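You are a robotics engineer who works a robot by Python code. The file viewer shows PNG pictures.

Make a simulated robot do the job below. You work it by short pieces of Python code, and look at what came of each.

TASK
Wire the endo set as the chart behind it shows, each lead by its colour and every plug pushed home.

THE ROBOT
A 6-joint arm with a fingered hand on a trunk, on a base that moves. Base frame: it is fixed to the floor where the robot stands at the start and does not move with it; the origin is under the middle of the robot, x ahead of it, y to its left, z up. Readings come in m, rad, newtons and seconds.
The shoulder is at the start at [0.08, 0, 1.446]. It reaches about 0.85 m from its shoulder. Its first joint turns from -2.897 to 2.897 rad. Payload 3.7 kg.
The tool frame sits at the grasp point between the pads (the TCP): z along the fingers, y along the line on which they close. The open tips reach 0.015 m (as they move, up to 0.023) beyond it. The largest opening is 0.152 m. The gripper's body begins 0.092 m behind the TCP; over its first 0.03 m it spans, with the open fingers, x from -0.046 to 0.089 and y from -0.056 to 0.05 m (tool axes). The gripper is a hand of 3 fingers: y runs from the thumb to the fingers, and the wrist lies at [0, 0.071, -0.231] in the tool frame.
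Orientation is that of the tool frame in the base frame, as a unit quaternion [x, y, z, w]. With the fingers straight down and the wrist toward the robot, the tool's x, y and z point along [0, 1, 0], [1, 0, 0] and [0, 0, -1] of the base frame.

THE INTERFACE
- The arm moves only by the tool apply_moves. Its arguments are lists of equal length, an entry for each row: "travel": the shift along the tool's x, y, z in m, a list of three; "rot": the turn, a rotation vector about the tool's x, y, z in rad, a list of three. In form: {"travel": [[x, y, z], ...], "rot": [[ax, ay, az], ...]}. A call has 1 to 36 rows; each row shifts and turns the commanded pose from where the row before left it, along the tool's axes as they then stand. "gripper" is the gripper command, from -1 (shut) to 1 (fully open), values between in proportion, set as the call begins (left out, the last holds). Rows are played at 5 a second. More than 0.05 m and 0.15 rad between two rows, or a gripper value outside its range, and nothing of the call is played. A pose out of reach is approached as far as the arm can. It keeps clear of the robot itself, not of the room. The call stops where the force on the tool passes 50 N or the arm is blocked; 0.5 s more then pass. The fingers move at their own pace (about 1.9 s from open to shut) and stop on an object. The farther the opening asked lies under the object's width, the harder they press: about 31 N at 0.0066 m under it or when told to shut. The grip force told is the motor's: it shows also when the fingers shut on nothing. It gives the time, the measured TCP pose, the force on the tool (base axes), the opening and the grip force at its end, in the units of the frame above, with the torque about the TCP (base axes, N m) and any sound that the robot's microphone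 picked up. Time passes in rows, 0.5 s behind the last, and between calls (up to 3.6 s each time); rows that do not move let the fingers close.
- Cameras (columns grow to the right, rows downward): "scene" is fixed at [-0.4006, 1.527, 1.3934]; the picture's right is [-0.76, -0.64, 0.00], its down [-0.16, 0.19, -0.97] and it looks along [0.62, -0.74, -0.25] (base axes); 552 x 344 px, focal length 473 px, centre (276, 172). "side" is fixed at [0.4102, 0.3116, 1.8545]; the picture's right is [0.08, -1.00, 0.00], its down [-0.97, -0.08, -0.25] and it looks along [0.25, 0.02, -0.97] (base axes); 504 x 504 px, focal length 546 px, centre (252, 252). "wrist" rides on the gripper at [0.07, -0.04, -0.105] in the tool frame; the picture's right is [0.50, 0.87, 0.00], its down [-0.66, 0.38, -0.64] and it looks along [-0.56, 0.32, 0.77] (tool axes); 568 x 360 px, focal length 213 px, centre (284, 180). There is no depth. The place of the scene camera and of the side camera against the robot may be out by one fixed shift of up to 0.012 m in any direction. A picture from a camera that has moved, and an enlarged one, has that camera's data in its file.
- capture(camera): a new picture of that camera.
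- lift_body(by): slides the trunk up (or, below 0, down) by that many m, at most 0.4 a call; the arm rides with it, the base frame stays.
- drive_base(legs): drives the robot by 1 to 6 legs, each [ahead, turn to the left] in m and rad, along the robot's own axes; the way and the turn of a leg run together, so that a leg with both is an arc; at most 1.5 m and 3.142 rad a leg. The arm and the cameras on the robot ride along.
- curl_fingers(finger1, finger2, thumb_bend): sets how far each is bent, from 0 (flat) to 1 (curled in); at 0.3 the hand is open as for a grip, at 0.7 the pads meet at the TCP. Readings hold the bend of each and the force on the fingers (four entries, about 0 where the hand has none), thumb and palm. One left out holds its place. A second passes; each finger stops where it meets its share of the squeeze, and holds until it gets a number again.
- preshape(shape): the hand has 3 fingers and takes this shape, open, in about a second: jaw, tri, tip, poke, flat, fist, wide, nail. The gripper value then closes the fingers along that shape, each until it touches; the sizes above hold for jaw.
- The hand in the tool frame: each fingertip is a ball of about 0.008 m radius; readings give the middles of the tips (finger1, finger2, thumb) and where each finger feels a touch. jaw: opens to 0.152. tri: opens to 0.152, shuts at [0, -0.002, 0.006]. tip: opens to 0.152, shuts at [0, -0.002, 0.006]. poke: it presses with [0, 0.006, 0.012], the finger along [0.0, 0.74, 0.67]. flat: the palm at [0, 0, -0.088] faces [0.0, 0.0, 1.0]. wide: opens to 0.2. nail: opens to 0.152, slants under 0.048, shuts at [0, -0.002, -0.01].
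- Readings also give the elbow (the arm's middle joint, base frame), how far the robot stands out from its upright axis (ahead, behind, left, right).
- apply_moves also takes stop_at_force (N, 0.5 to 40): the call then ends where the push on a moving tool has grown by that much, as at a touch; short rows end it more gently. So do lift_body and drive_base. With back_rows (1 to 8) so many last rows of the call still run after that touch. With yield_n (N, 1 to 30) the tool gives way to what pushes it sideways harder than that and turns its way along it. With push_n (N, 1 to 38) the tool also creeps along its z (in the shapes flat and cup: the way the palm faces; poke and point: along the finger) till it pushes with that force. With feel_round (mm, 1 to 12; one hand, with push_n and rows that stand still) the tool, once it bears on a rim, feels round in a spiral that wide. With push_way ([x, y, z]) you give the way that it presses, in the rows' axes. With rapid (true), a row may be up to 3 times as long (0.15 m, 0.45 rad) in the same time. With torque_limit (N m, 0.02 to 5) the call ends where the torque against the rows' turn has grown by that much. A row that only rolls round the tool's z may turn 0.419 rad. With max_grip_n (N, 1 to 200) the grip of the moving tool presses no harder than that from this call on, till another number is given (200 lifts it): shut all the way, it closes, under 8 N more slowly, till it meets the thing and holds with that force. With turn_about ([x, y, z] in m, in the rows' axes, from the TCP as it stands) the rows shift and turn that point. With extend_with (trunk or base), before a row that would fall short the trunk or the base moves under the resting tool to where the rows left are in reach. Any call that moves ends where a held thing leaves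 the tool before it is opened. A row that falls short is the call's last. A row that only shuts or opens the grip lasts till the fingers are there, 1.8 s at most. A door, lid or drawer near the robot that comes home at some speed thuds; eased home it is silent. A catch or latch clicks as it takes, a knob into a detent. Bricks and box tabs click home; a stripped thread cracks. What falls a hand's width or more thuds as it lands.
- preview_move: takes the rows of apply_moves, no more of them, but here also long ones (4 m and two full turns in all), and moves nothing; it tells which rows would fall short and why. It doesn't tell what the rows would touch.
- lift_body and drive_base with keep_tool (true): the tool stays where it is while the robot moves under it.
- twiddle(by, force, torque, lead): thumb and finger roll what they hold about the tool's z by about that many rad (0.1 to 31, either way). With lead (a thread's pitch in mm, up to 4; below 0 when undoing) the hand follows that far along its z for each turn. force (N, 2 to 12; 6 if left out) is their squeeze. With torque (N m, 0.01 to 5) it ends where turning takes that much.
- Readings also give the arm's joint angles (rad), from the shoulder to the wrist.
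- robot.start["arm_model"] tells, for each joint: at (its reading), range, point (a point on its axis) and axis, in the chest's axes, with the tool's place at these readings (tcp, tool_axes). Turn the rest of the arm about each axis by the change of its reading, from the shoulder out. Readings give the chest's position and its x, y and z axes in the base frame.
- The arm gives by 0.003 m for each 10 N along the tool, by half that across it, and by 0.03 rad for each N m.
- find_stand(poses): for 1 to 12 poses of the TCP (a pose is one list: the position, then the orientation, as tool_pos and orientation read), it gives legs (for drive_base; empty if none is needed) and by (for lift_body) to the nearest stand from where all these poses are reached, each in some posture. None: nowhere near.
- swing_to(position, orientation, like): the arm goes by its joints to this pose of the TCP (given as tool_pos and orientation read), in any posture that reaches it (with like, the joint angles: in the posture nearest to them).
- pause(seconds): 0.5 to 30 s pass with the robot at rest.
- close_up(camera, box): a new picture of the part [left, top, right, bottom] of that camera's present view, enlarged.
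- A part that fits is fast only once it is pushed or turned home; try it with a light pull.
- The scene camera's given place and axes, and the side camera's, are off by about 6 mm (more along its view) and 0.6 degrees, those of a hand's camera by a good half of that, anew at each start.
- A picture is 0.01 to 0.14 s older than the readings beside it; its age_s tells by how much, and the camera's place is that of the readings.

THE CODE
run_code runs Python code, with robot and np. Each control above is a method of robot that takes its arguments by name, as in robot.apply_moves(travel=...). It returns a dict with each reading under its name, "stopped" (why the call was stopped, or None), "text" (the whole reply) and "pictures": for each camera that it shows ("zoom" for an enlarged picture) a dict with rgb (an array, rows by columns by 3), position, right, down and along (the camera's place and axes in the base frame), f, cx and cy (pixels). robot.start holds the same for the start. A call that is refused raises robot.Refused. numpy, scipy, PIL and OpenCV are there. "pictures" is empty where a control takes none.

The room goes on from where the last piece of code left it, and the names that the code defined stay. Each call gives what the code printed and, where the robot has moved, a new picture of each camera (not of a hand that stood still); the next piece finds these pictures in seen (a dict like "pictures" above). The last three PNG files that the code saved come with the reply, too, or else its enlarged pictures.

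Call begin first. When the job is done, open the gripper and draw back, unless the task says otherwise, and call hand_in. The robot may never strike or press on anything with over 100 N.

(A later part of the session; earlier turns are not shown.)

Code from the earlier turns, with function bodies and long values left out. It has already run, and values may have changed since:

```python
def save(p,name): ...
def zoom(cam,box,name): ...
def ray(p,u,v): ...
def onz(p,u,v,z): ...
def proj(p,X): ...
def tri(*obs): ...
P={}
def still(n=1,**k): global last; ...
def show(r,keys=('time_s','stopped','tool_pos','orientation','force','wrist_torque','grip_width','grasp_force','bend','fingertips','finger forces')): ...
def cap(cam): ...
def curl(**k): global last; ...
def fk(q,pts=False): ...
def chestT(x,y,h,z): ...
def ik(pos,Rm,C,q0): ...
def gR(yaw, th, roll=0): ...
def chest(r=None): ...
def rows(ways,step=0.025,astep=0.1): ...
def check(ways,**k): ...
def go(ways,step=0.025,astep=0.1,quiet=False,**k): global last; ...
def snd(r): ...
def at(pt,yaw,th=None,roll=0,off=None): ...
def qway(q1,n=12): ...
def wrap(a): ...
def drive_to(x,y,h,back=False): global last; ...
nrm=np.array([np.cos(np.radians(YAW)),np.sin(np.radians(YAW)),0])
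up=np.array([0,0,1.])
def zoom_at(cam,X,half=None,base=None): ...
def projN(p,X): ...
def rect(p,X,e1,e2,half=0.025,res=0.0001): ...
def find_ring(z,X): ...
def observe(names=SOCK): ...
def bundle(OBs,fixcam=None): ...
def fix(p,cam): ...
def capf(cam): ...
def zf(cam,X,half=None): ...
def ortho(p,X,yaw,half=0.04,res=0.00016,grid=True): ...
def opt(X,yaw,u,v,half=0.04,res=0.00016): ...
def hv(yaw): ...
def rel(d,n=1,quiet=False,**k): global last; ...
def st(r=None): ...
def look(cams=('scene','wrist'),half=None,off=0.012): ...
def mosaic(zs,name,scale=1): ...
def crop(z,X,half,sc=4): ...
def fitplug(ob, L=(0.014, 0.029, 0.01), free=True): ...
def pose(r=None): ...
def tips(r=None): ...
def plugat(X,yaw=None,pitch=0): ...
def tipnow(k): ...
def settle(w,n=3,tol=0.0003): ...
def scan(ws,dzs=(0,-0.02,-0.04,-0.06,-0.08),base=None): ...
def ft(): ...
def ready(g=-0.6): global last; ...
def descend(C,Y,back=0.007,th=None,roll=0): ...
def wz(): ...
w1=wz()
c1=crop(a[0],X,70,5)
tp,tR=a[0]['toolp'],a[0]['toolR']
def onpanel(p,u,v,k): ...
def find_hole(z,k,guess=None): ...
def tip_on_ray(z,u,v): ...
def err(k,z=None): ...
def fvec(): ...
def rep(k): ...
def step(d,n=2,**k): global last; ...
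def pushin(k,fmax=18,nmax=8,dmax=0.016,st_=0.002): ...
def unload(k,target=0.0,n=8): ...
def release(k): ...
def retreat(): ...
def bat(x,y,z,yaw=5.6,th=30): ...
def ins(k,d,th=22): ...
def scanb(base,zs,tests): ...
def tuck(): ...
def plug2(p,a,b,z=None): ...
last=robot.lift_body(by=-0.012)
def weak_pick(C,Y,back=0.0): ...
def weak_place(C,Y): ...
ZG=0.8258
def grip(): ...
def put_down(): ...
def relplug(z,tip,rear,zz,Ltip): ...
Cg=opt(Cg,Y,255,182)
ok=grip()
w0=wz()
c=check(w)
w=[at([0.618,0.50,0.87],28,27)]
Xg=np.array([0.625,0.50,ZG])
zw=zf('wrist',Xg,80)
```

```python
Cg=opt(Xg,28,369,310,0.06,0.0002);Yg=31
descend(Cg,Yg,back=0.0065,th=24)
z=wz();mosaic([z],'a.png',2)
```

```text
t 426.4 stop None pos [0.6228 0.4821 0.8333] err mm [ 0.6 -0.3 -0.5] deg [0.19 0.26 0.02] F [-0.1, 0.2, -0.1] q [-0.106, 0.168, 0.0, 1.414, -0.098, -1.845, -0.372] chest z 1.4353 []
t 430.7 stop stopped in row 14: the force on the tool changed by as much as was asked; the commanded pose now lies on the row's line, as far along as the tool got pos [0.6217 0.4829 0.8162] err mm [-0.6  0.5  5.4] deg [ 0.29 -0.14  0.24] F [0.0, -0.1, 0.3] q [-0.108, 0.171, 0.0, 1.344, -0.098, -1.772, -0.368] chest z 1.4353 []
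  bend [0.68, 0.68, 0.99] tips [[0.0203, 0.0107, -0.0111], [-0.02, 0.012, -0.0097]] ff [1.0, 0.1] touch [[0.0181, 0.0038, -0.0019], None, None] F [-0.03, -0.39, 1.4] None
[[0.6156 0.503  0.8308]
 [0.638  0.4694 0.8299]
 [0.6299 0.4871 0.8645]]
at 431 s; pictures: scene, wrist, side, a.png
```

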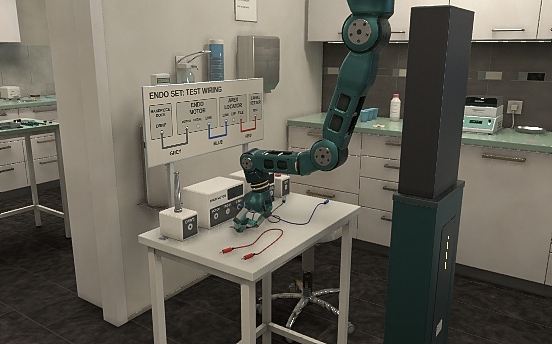

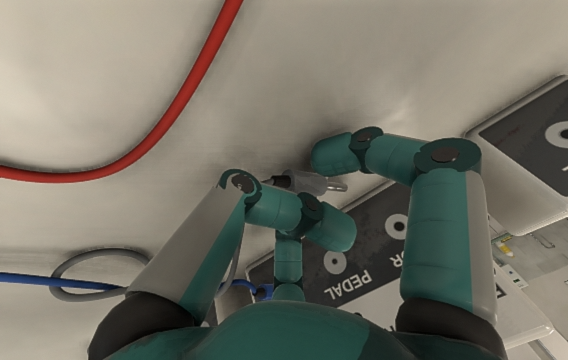

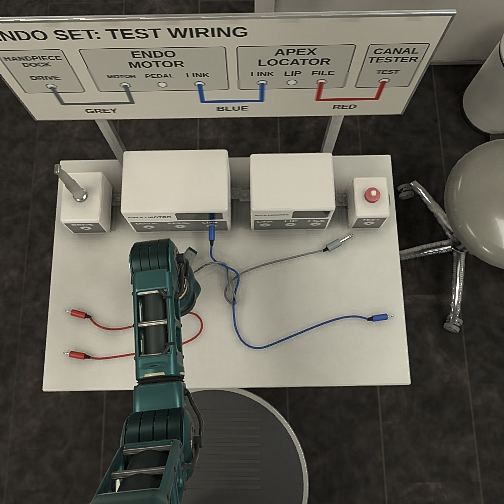

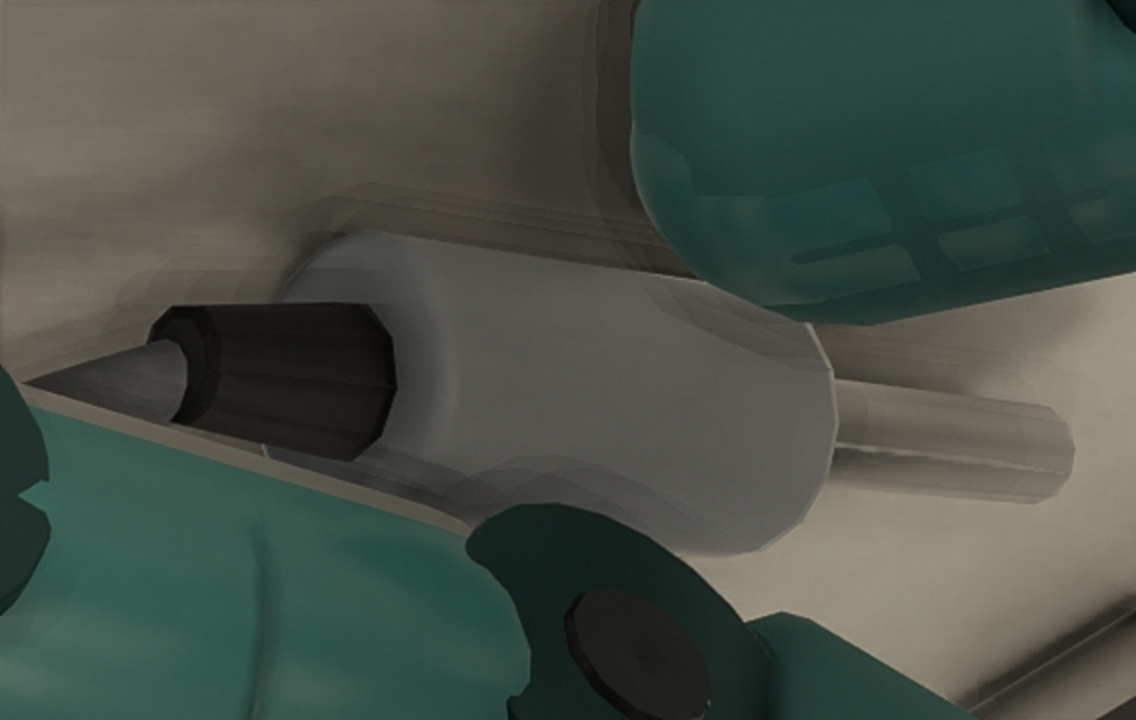

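```python
A,B,Y=relplug(z,(535,229),(176,191),ZG,0)
def grip(levels=(5,14,200)):
    for g in levels:
        still(1,max_grip_n=g);curl(finger1=0.93,finger2=0.93);st()
        asym=last['fingertips'][0][0]+last['fingertips'][1][0]
        if abs(asym)>0.006 and g<100: print('lopsided');return False
    rel([0,0,0.006],n=3,quiet=True);st()
    return min(last['finger forces'][:2])>4
rel([0,0,0.0005],quiet=True)
ok=grip();mosaic([wz()],'a.png',2)
```

```text
len 0.055651301305599976 heading 31.41883438428188 tips ahead of rear pt 0.012356670275319236 left -0.00039156191458120104
  bend [0.71, 0.72, 1.0] tips [[0.0163, 0.0093, -0.011], [-0.0137, 0.0066, -0.0111]] ff [0.2, 0.3] touch [None, [-0.0061, 0.008, -0.0097], None] F [-0.15, 0.13, 0.08] None
  bend [0.7, 0.73, 1.0] tips [[0.0173, 0.0101, -0.009], [-0.011, 0.0059, -0.0103]] ff [4.7, 5.4] touch [[0.0117, 0.0093, -0.0065], [-0.0038, 0.0053, -0.0041], None] F [-0.56, -0.26, 2.41] None
lopsided
at 436 s; pictures: scene, wrist, side, a.png
```

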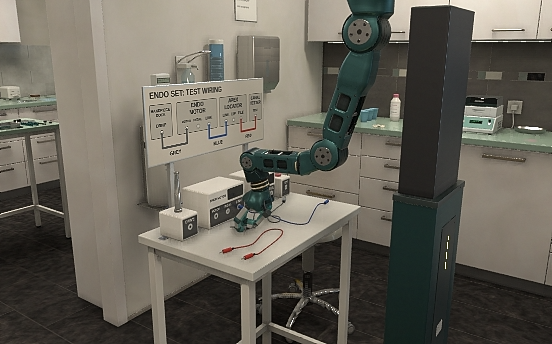

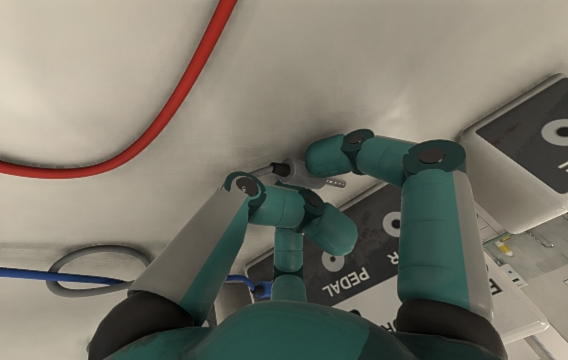

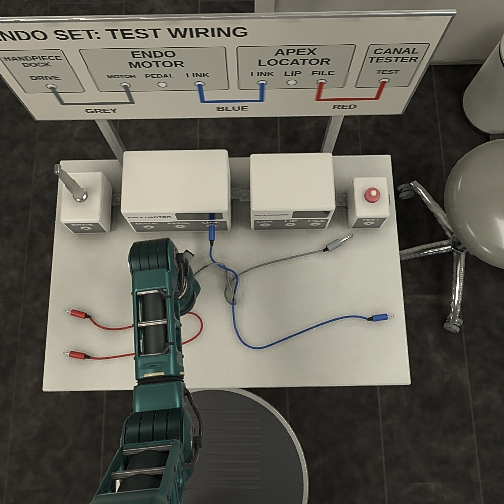

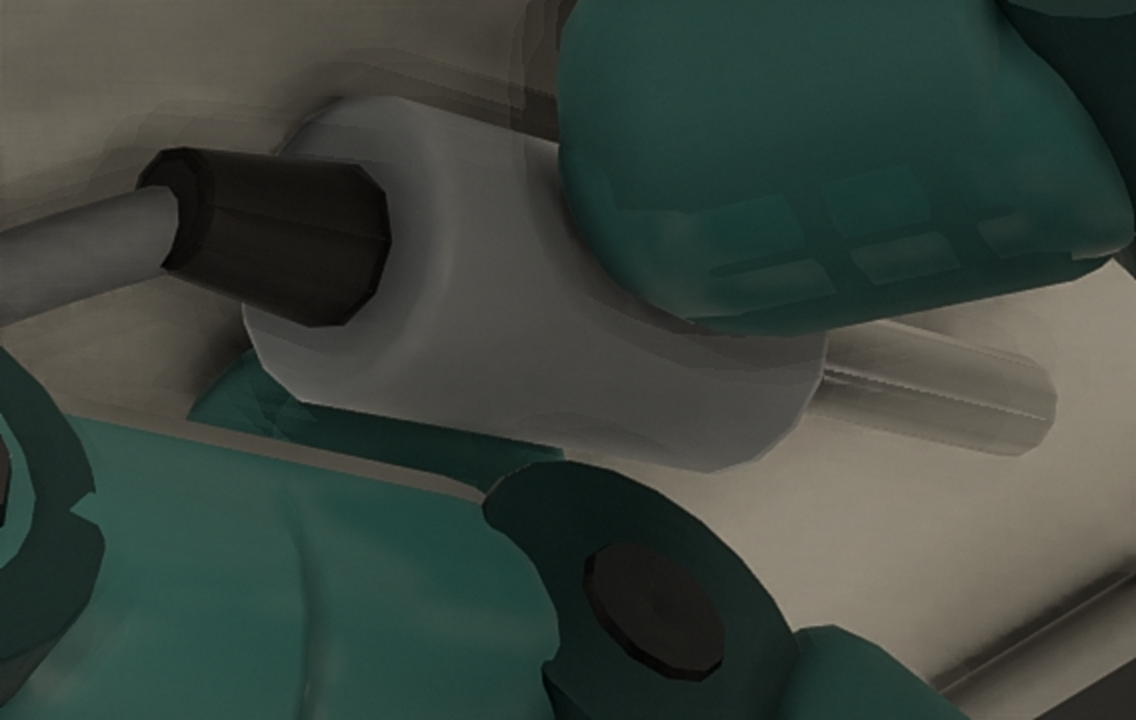

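```python
def let_go_on_table():
    rel([0,0,0.002],quiet=True);still(1,max_grip_n=3);curl(finger1=0.5,finger2=0.5)
    rel([0,0,0.004],n=3,quiet=True);rel([0,0,0.006],n=3,quiet=True);st();rel([0,0,0.03],n=4,quiet=True)
let_go_on_table()
go([at([0.615,0.485,0.893],25,32)],quiet=True);ready()
go([at([0.62,0.485,0.87],24,27)],quiet=True);still(1)
Xg=np.array([0.628,0.49,ZG]);zw=zf('wrist',Xg,80)
mosaic([ortho(zw,Xg,24,half=0.06,res=0.0002)],'a.png')
```

```text
bend [0.58, 0.59, 0.99] tips [[0.0302, 0.0165, -0.0012], [-0.0278, 0.0157, -0.002]] ff [0.0, 0.1] touch None F [0.3, -1.0, 0.0] None
447.9 [0.68, 0.67, 1.0] [[0.0201, 0.0123, -0.0102], [-0.021, 0.0125, -0.0106]] [0.1, 0.0]
at 449 s; pictures: scene, wrist, side, a.png
```

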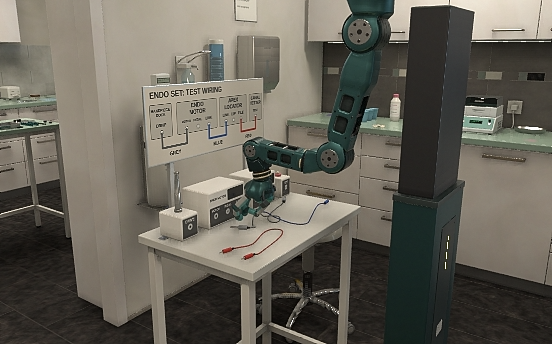

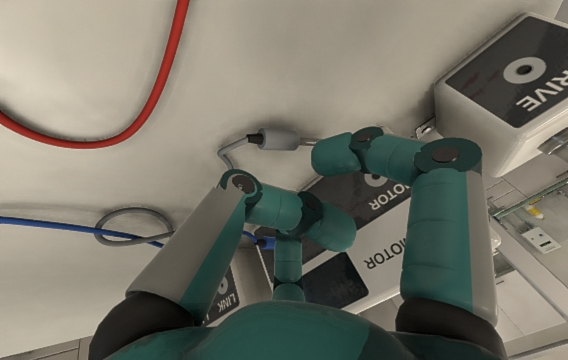

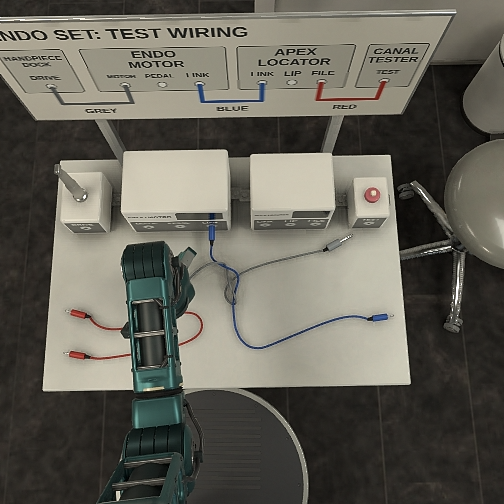

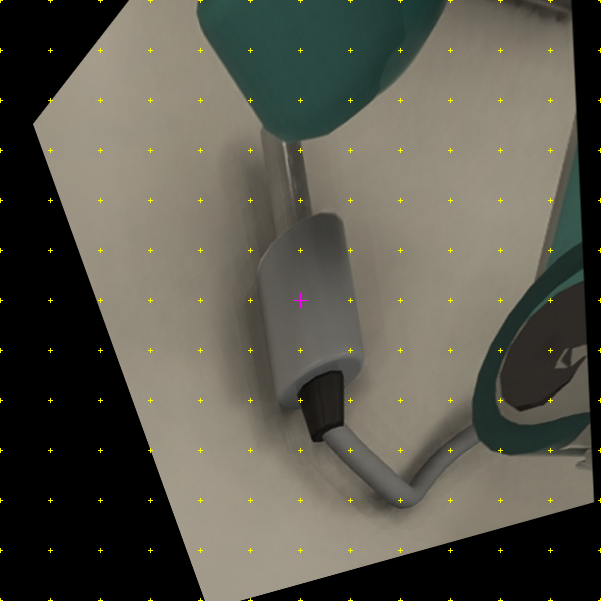

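```python
Cg=opt(Xg,24,310,312,0.06,0.0002);Yg=33
descend(Cg,Yg,back=0.007,th=24)
def clear_table():
    for i in range(3):
        if max(last['finger forces'][:2])<0.25 and last.get('mean force',last['force'])[2]<0.5: break
        step(up*0.0005,n=1)
    st()
clear_table()
m=tips()[:2].mean(0)-Cg;print('along',m@hv(Yg),'left',m@hv(Yg+90))
z=wz()
def grip():
    curl(finger1=0.93,finger2=0.93);st()
    asym=last['fingertips'][0][0]+last['fingertips'][1][0]
    if abs(asym)>0.005: print('lopsided');return False
    curl(finger1=0.93,finger2=0.93);st()
    rel([0,0,0.006],n=3,quiet=True);st()
    return min(last['finger forces'][:2])>4
ok=grip();mosaic([z,wz()],'a.png',1.4)
```

```text
t 450.2 stop None pos [0.6182 0.4815 0.8339] err mm [-0.7 -0.7  0. ] deg [ 0.05 -0.18 -0.14] F [-0.1, -0.2, 0.4] q [-0.106, 0.152, 0.0, 1.44, -0.108, -1.845, -0.407] chest z 1.4357 []
t 454.3 stop stopped in row 13: the force on the tool changed by as much as was asked; the commanded pose now lies on the row's line, as far along as the tool got pos [0.6179 0.4828 0.8171] err mm [-1.   0.7  6.2] deg [-0.27  0.3  -0.08] F [-0.4, -0.3, 1.5] q [-0.113, 0.166, 0.0, 1.351, -0.11, -1.778, -0.394] chest z 1.4357 []
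  bend [0.68, 0.67, 1.0] tips [[0.0201, 0.0123, -0.0102], [-0.021, 0.0125, -0.0106]] ff [0.1, 0.5] touch [None, [-0.0175, 0.0046, -0.0016], None] F [0.01, 0.37, 0.52] None
[[0.6131 0.5037 0.8313]
 [0.6354 0.4692 0.8318]
 [0.626  0.4886 0.8656]]
  bend [0.68, 0.67, 1.0] tips [[0.0201, 0.0123, -0.0102], [-0.021, 0.0125, -0.0106]] ff [0.1, 0.1] touch None F [0.04, 0.18, -0.29] None
along -0.0015983509669372576 left 0.001688833169991622
  bend [0.73, 0.73, 1.0] tips [[0.0117, 0.0067, -0.0104], [-0.0137, 0.0078, -0.0124]] ff [19.0, 19.4] touch [[0.0056, 0.007, -0.008], [-0.007, 0.0085, -0.0083], None] F [0.18, 0.12, 0.37] None
  bend [0.71, 0.71, 1.0] tips [[0.0115, 0.007, -0.0048], [-0.0133, 0.0069, -0.0055]] ff [17.1, 20.5] touch [[0.0082, 0.0064, -0.0022], [-0.0079, 0.0048, -0.0012], None] F [-1.3, -0.78, 6.59] None
  bend [0.7, 0.7, 1.0] tips [[0.0131, 0.0066, -0.0029], [-0.0135, 0.0067, -0.003]] ff [10.0, 13.3] touch [[0.0072, 0.0073, -0.0012], [-0.0081, 0.0058, -0.0001], None] F [-1.6, -0.8, 3.7] None
at 459 s; pictures: scene, wrist, side, a.png
```

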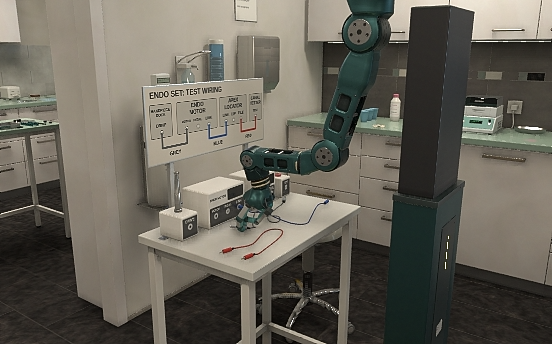

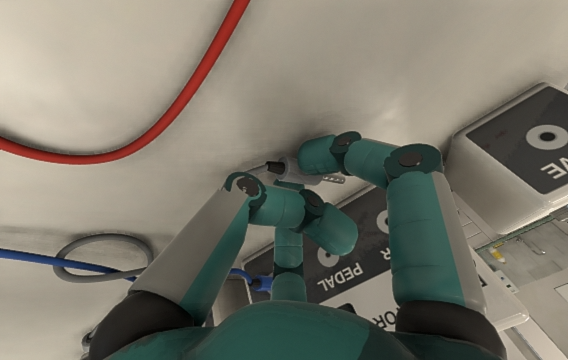

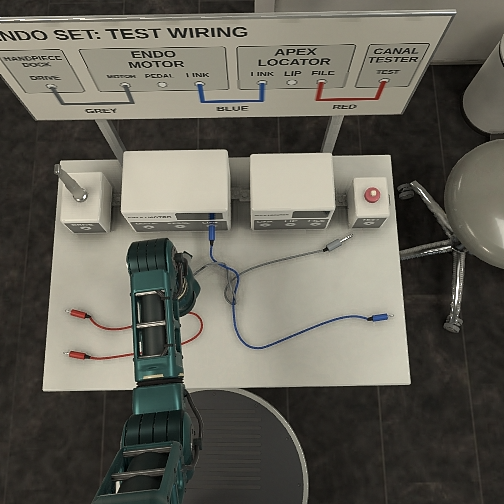

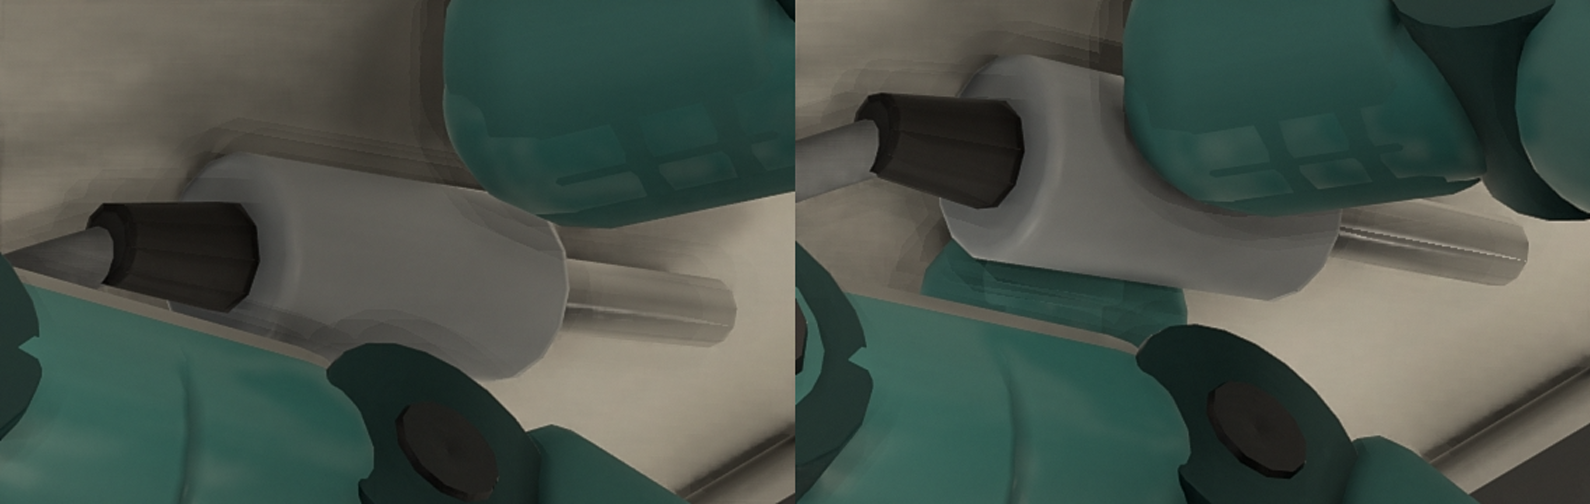

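```python
rel([0,0,0.006],n=3,quiet=True);st();w0=wz()
go([at([0.625,0.50,0.868],38,24)],step=0.008,astep=0.05);st()
def measure(off=(0,0.02,0.0)):
    global c1,w1,tp,tR
    still(2);w1=wz();tp,tR=w1['toolp'],w1['toolR'];X=tp+tR@np.array(off)
    c1=crop(zf('scene',X),X,85,5);mosaic([c1],'a.png');mosaic([w1],'b.png',2)
def wz(): return fix(robot.close_up(camera='wrist',box=[260,145,355,205])['pictures']['zoom'],'wrist')
measure()
```

```text
bend [0.69, 0.69, 1.0] tips [[0.0117, 0.007, 0.0006], [-0.0133, 0.0076, 0.0026]] ff [8.5, 8.1] touch [[0.0071, 0.0066, 0.0033], [-0.0079, 0.0074, 0.0044], None] F [0.0, 0.9, 1.2] None
t 461.4 stop None pos [0.6248 0.4967 0.8538] err mm [ 1.6 -1.9 -0.1] deg [ 0.26 -0.44 -0.05] F [0.4, -0.6, 0.3] q [-0.136, 0.175, 0.0, 1.48, -0.124, -1.895, -0.475] chest z 1.436 []
  bend [0.67, 0.66, 1.0] tips [[0.0123, 0.0076, 0.0072], [-0.0131, 0.0066, 0.0067]] ff [6.2, 6.3] touch [[0.0066, 0.0061, 0.009], [-0.0072, 0.007, 0.0086], None] F [0.4, -0.6, 0.3] None
at 462 s; pictures: scene, wrist, side, a.png, b.png
```

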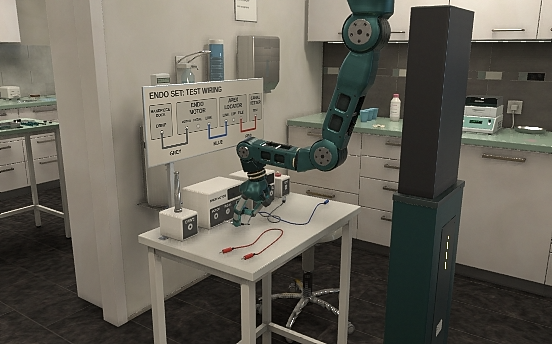

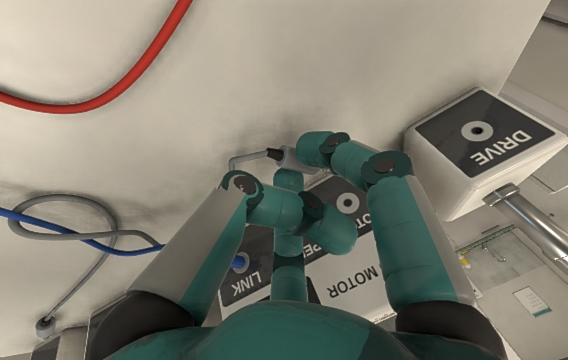

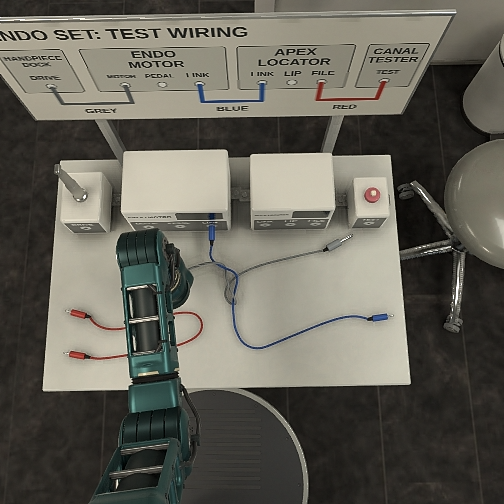

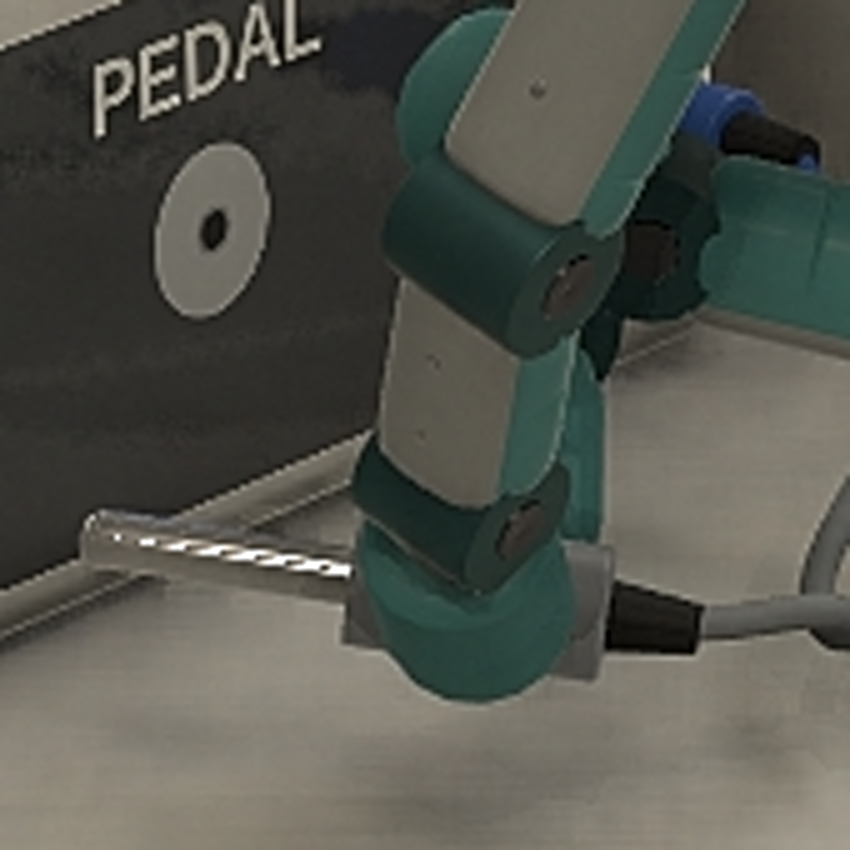

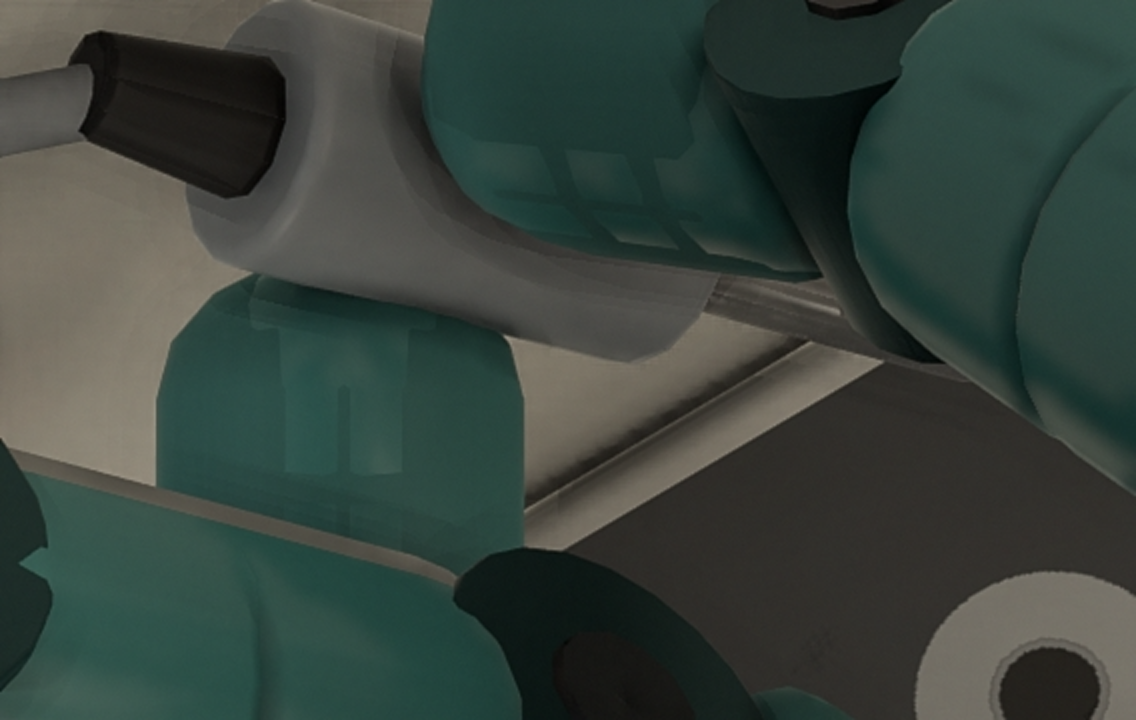

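```python
go([at([0.618,0.495,0.86],30,22)],step=0.006,astep=0.05,quiet=True)
rel([0,0,-0.02],n=10,stop_at_force=2);rel([0,0,0.0005],quiet=True)
curl(finger1=0.6,finger2=0.6);st();rel([0,0,0.006],n=2,quiet=True);rel([0,0,0.03],n=3,quiet=True)
go([at([0.615,0.485,0.895],25,32)],quiet=True);ready()
go([at([0.62,0.49,0.872],28,27)],quiet=True);still(1)
Xg=np.array([0.63,0.50,ZG]);zw=zf('wrist',Xg,80)
mosaic([ortho(zw,Xg,28,half=0.06,res=0.0002)],'a.png')
```

```text
t 464.7 stopped in row 6: the force on the tool changed by as much as was asked; the commanded pose now lies on the row's line, as far along as the tool got [0.6144, 0.4949, 0.8367] F [-0.4, -0.1, 0.4] ff [6.0, 6.4] []
  bend [0.59, 0.6, 1.0] tips [[0.0255, 0.0135, 0.0064], [-0.0241, 0.0137, 0.006]] ff [0.0, 0.2] touch None F [0.21, -0.16, 0.3] None
474.4 [0.68, 0.68, 1.0] [[0.0197, 0.0117, -0.01], [-0.0201, 0.0125, -0.0102]] [0.1, 0.1]
at 476 s; pictures: scene, wrist, side, a.png
```

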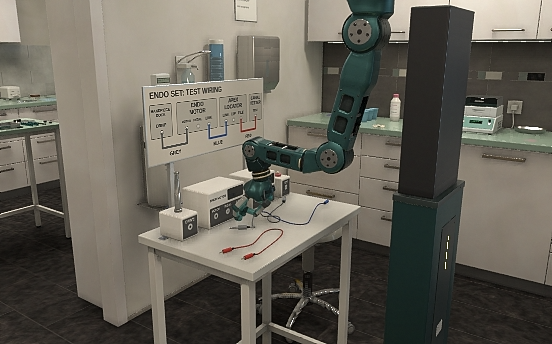

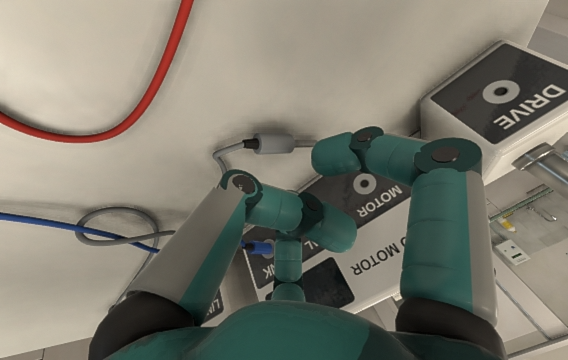

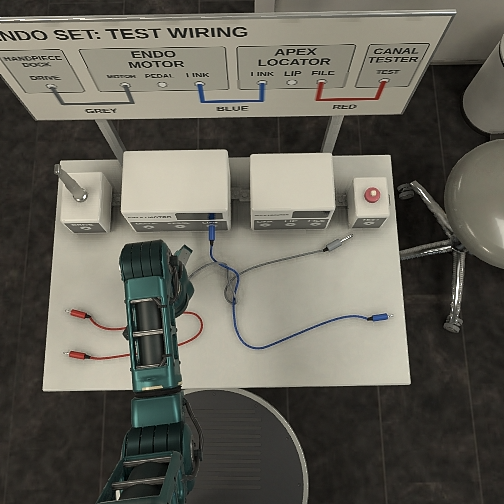

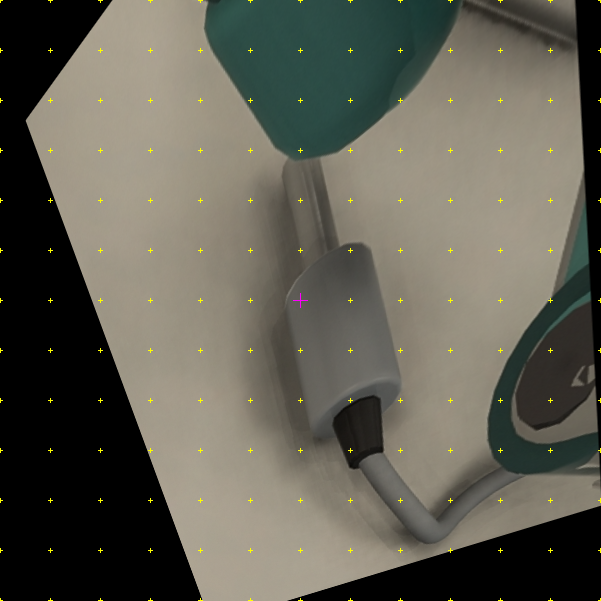

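```python
def grip():
    curl(finger1=0.93,finger2=0.93);st()
    asym=last['fingertips'][0][0]+last['fingertips'][1][0]
    if abs(asym)>0.005: print('lopsided');return False
    rel([0,0,0.008],n=4,quiet=True);st()
    return min(last['finger forces'][:2])>4
def centre(C,Y,along):
    for i in range(2):
        m=tips()[:2].mean(0)-C;a_,l_=m@hv(Y),m@hv(Y+90);print('along',round(a_,4),'left',round(l_,4))
        if abs(l_)<0.001 and abs(a_-along)<0.0015: break
        step(-hv(Y+90)*l_*0.8+hv(Y)*(along-a_)*0.8)
Cg=opt(Xg,28,341,341,0.06,0.0002);Yg=40.6
descend(Cg,Yg,back=0.0085,th=24);clear_table();centre(Cg,Yg,-0.004);clear_table()
z=wz();ok=grip()
if ok:
    go([at([0.625,0.50,0.862],38,24)],step=0.008,astep=0.05);st();measure()
```

```text
t 476.9 stop None pos [0.619  0.4804 0.8324] err mm [ 0.5 -1.5 -1.4] deg [-0.13  0.23 -0.16] F [-0.5, -0.1, 0.1] q [-0.091, 0.162, 0.0, 1.419, -0.147, -1.822, -0.557] chest z 1.4352 []
t 481.4 stop stopped in row 14: the force on the tool changed by as much as was asked; the commanded pose now lies on the row's line, as far along as the tool got pos [0.6177 0.4822 0.8157] err mm [-0.8  0.3  4.8] deg [ 0.08 -0.11  0.04] F [-0.7, -0.6, 1.2] q [-0.094, 0.168, 0.0, 1.347, -0.143, -1.751, -0.548] chest z 1.4352 []
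  bend [0.68, 0.68, 1.0] tips [[0.0197, 0.0117, -0.01], [-0.0201, 0.0125, -0.0102]] ff [0.4, 0.1] touch [[0.0179, 0.005, -0.0018], None, None] F [0.16, 0.37, 0.44] stopped in row 2: the held thing left the tool; the commanded pose is now the measured one
[[0.6121 0.5002 0.8293]
 [0.6385 0.4704 0.8298]
 [0.6288 0.4887 0.8636]]
  bend [0.68, 0.68, 1.0] tips [[0.0197, 0.0117, -0.01], [-0.0201, 0.0125, -0.0102]] ff [0.1, 0.1] touch None F [-0.05, -0.12, 0.3] None
along -0.0034 left -0.0017
along -0.0043 left 0.0008
  bend [0.68, 0.68, 1.0] tips [[0.0197, 0.0117, -0.01], [-0.0201, 0.0125, -0.0102]] ff [0.0, 0.0] touch None F [0.03, -0.02, -0.31] None
  bend [0.73, 0.73, 1.0] tips [[0.0128, 0.0075, -0.0121], [-0.0132, 0.0084, -0.0114]] ff [19.0, 19.0] touch [[0.0063, 0.0075, -0.0074], [-0.0068, 0.0087, -0.0077], None] F [-0.12, -0.17, 0.15] None
  bend [0.73, 0.73, 1.0] tips [[0.0128, 0.0075, -0.0121], [-0.0134, 0.0078, -0.0117]] ff [19.3, 19.7] touch [[0.0058, 0.0077, -0.0096], [-0.007, 0.0083, -0.0094], None] F [-0.8, -0.7, 1.0] None
t 488.1 stop None pos [0.6215 0.4988 0.8485] err mm [-1.8  0.2  0.6] deg [-0.17 -0.14 -0.16] F [0.1, 0.1, -0.4] q [-0.145, 0.175, 0.0, 1.463, -0.127, -1.887, -0.464] chest z 1.4352 []
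  bend [0.73, 0.73, 1.0] tips [[0.0128, 0.0075, -0.0121], [-0.0134, 0.0078, -0.0117]] ff [19.4, 19.7] touch [[0.0062, 0.0073, -0.0089], [-0.0071, 0.0079, -0.0087], None] F [0.1, 0.1, -0.4] None
at 489 s; pictures: scene, wrist, side, a.png, b.png
```

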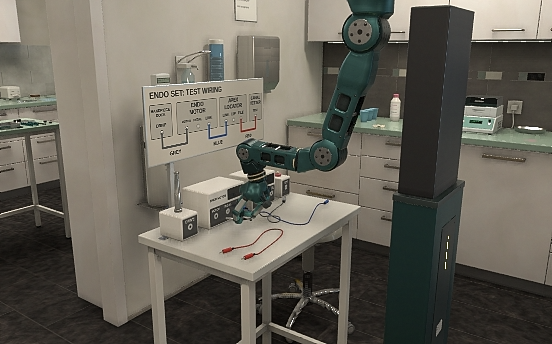

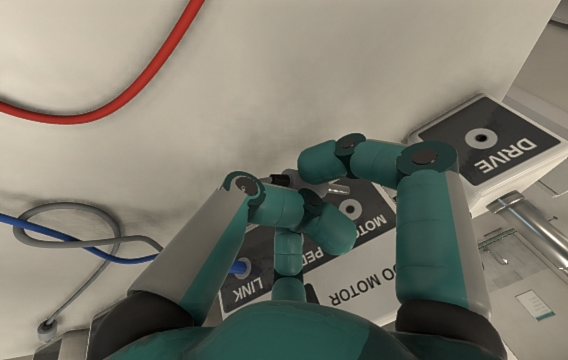

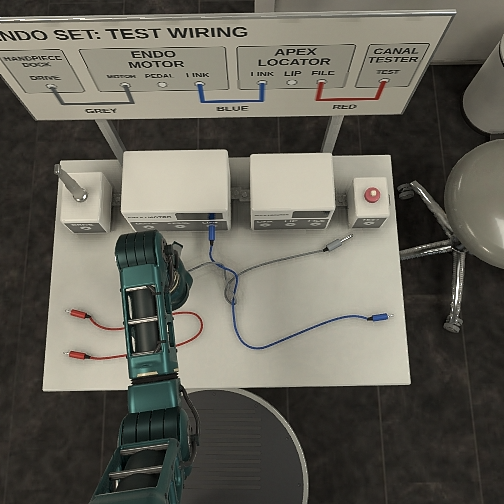

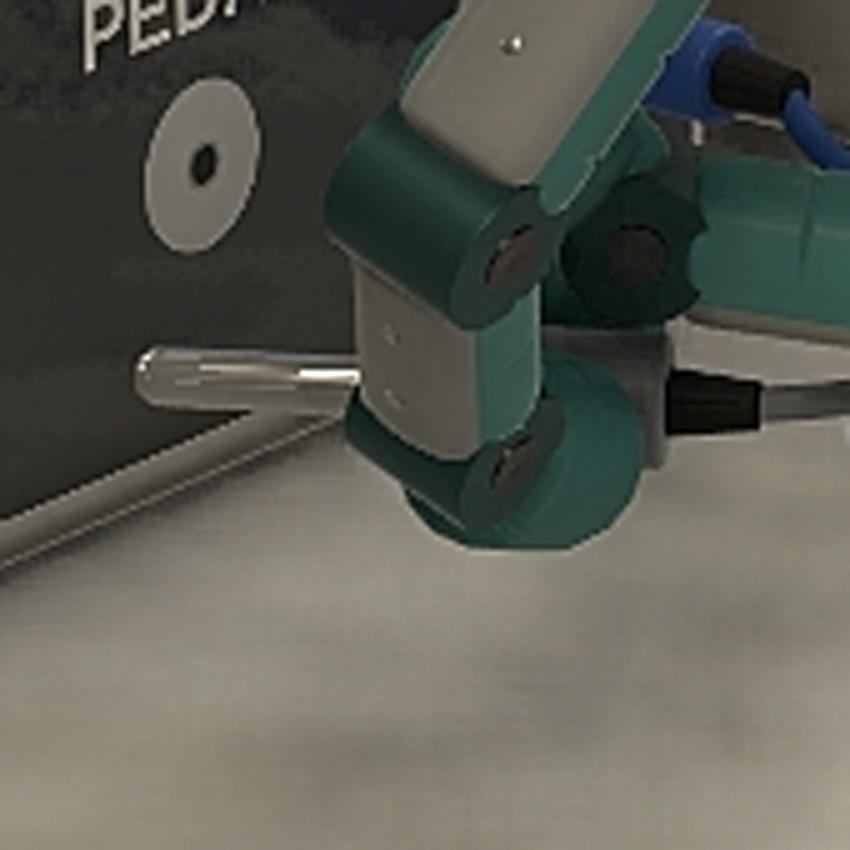

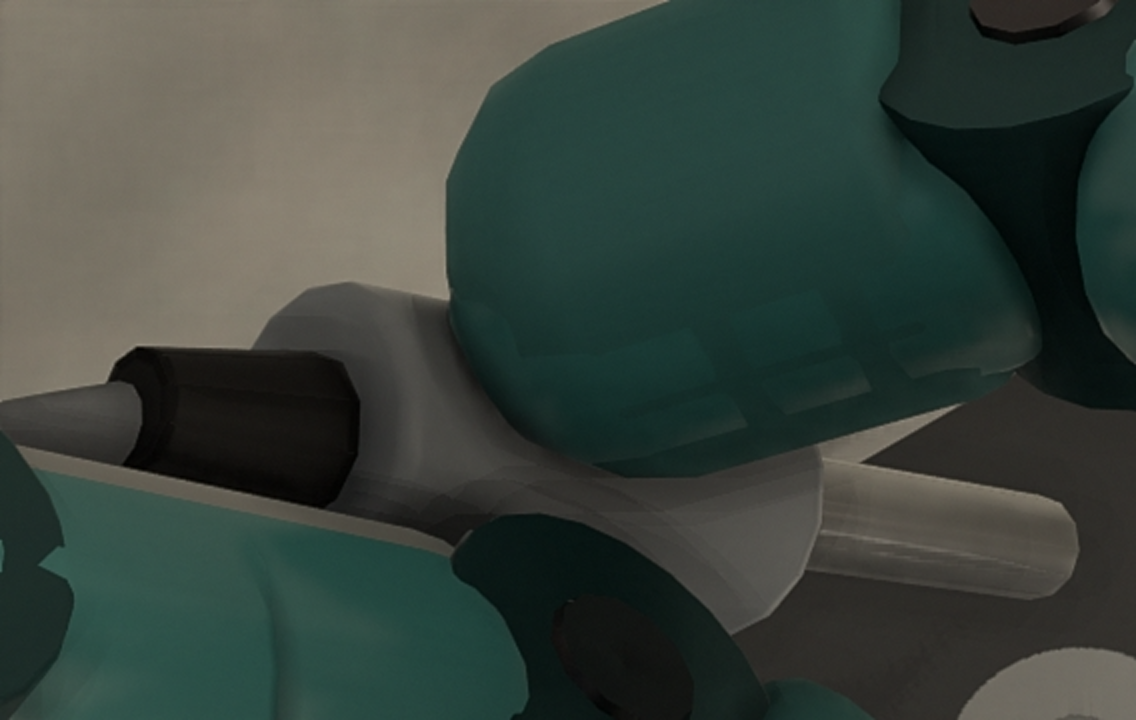

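```python
LG=(0.029,0.0285,0.0098)
ob=[(c1,tp,tR,0,137,376,5e-4),(c1,tp,tR,2,668,401,6e-4),(c1,tp,tR,3,762,405,5e-4),(w1,tp,tR,0,536,276,4e-4),(w1,tp,tR,3,66,204,3e-4),(w1,tp,tR,2,158,213,5e-4)]
TIP,DIR=fitplug(ob,LG)
def clearance(L1):
    f=(TIP-DIR*L1)@DIR;T=np.array(last['fingertips']);print('body front',round(f*1000,1),'hinge ~',round((np.array([0,T[:2,1].mean()+0.0195,-0.0125])@DIR)*1000,1),'thumb',round((T[2]@DIR+0.008)*1000,1))
clearance(0.029)
def lineup(k,d=0.006):
    w=[plugat(P[k]-nrm*0.025),plugat(P[k]-nrm*d)];c=check(w+[plugat(P[k]+nrm*0.035)]);print(c)
    if c[0]>0.001: return False
    go(w[:1],step=0.008,astep=0.05,stop_at_force=4);st()
    if last['stopped'] or last['finger forces'][0]<5: return False
    go(w[1:],step=0.004,stop_at_force=3);still(2);print(tipnow(k));return True
K='MOTOR'
if lineup(K):
    w3=wz();mosaic([w3],'b.png',2);e,s=err(K,w3)
```

```text
tip [0.001  0.0499 0.0082] yaw_left -1.1 theta_level 22.5 L [0.029  0.0285 0.0103] sd [0.5502 0.4178 0.5284] [0.678  0.5456]
res [ 0.4  1.2  0.6  1.1  1.1  1.4  0.4  0.8  0.8  0.6  0.4  1.3 -0.  -0.
  0.2]
body front 20.2 hinge ~ 20.3 thumb 17.9
(np.float64(0.0), array([-0.2 ,  0.45,  0.  ,  1.04,  0.05, -1.79,  0.16]))
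t 491.2 stop None pos [0.6323 0.5183 0.8454] err mm [-0.5 -1.2  0.1] deg [0.37 0.21 0.33] F [0.4, -0.1, 0.0] q [-0.223, 0.241, 0.0, 1.361, 0.061, -1.902, 0.185] chest z 1.4352 []
  bend [0.73, 0.73, 1.0] tips [[0.0128, 0.0075, -0.0121], [-0.0134, 0.0078, -0.0117]] ff [19.2, 19.7] touch [[0.0061, 0.0071, -0.0086], [-0.0072, 0.0078, -0.0101], None] F [0.4, -0.1, 0.0] None
t 492.6 stop None pos [0.653  0.5207 0.8452] err mm [ 1.4 -0.7 -0.1] deg [ 0.03 -0.14 -0.09] F [0.7, -0.6, 0.6] q [-0.22, 0.304, 0.0, 1.267, 0.056, -1.868, 0.188] chest z 1.4352 []
(array([-4.7268, -0.5819,  0.2124]), array([-0.0745,  0.1879]))
hole-P [ 0.1 -1.2 -0.3] score 0.38 tip err (depth,left,up) [-4.73  0.62  0.56]
at 493 s; pictures: scene, wrist, side, b.png
```

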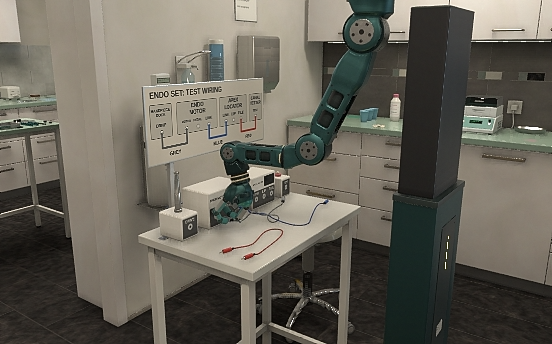

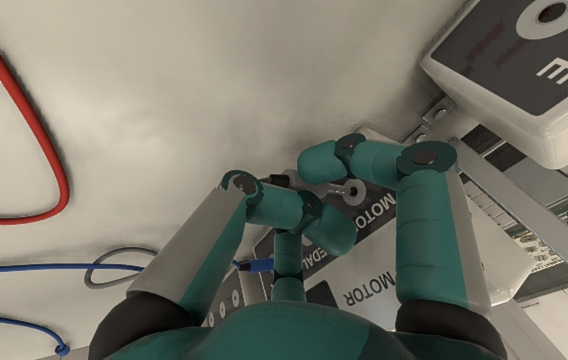

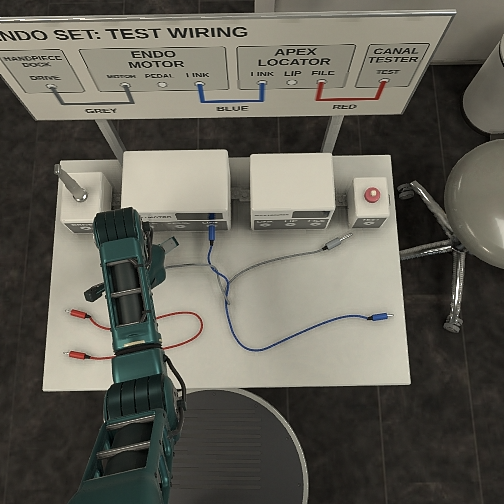

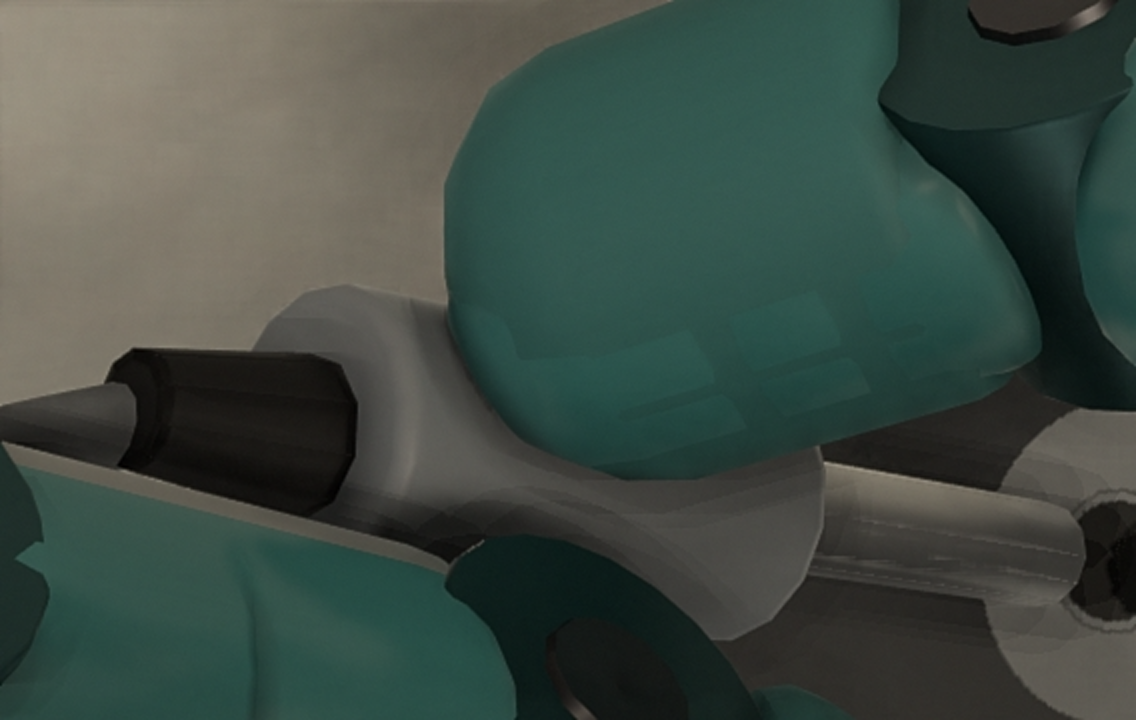

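```python
TIP=tip_on_ray(w3,539,280)
def wz2(): return fix(robot.close_up(camera='wrist',box=[290,160,385,220])['pictures']['zoom'],'wrist')
e,s=err(K,wz2())
rel(nrm*0.010,n=10,stop_at_force=4);still(2);e=rep(K)
z=wz2();mosaic([z],'a.png',2)
```

```text
hole-P [ 0.  -0.5  0. ] score 0.86 tip err (depth,left,up) [-4.61 -0.05  0.37]
t 495.3 None [0.6609, 0.5231, 0.8452] F [-0.4, -0.5, -0.4] ff [19.4, 19.3] []
t 495.8 tip [3.4 0.5 0.6] F [-0.2  0.2  0. ] ff [19.3, 19.2, 0.1] None []
at 496 s; pictures: scene, wrist, side, a.png
```

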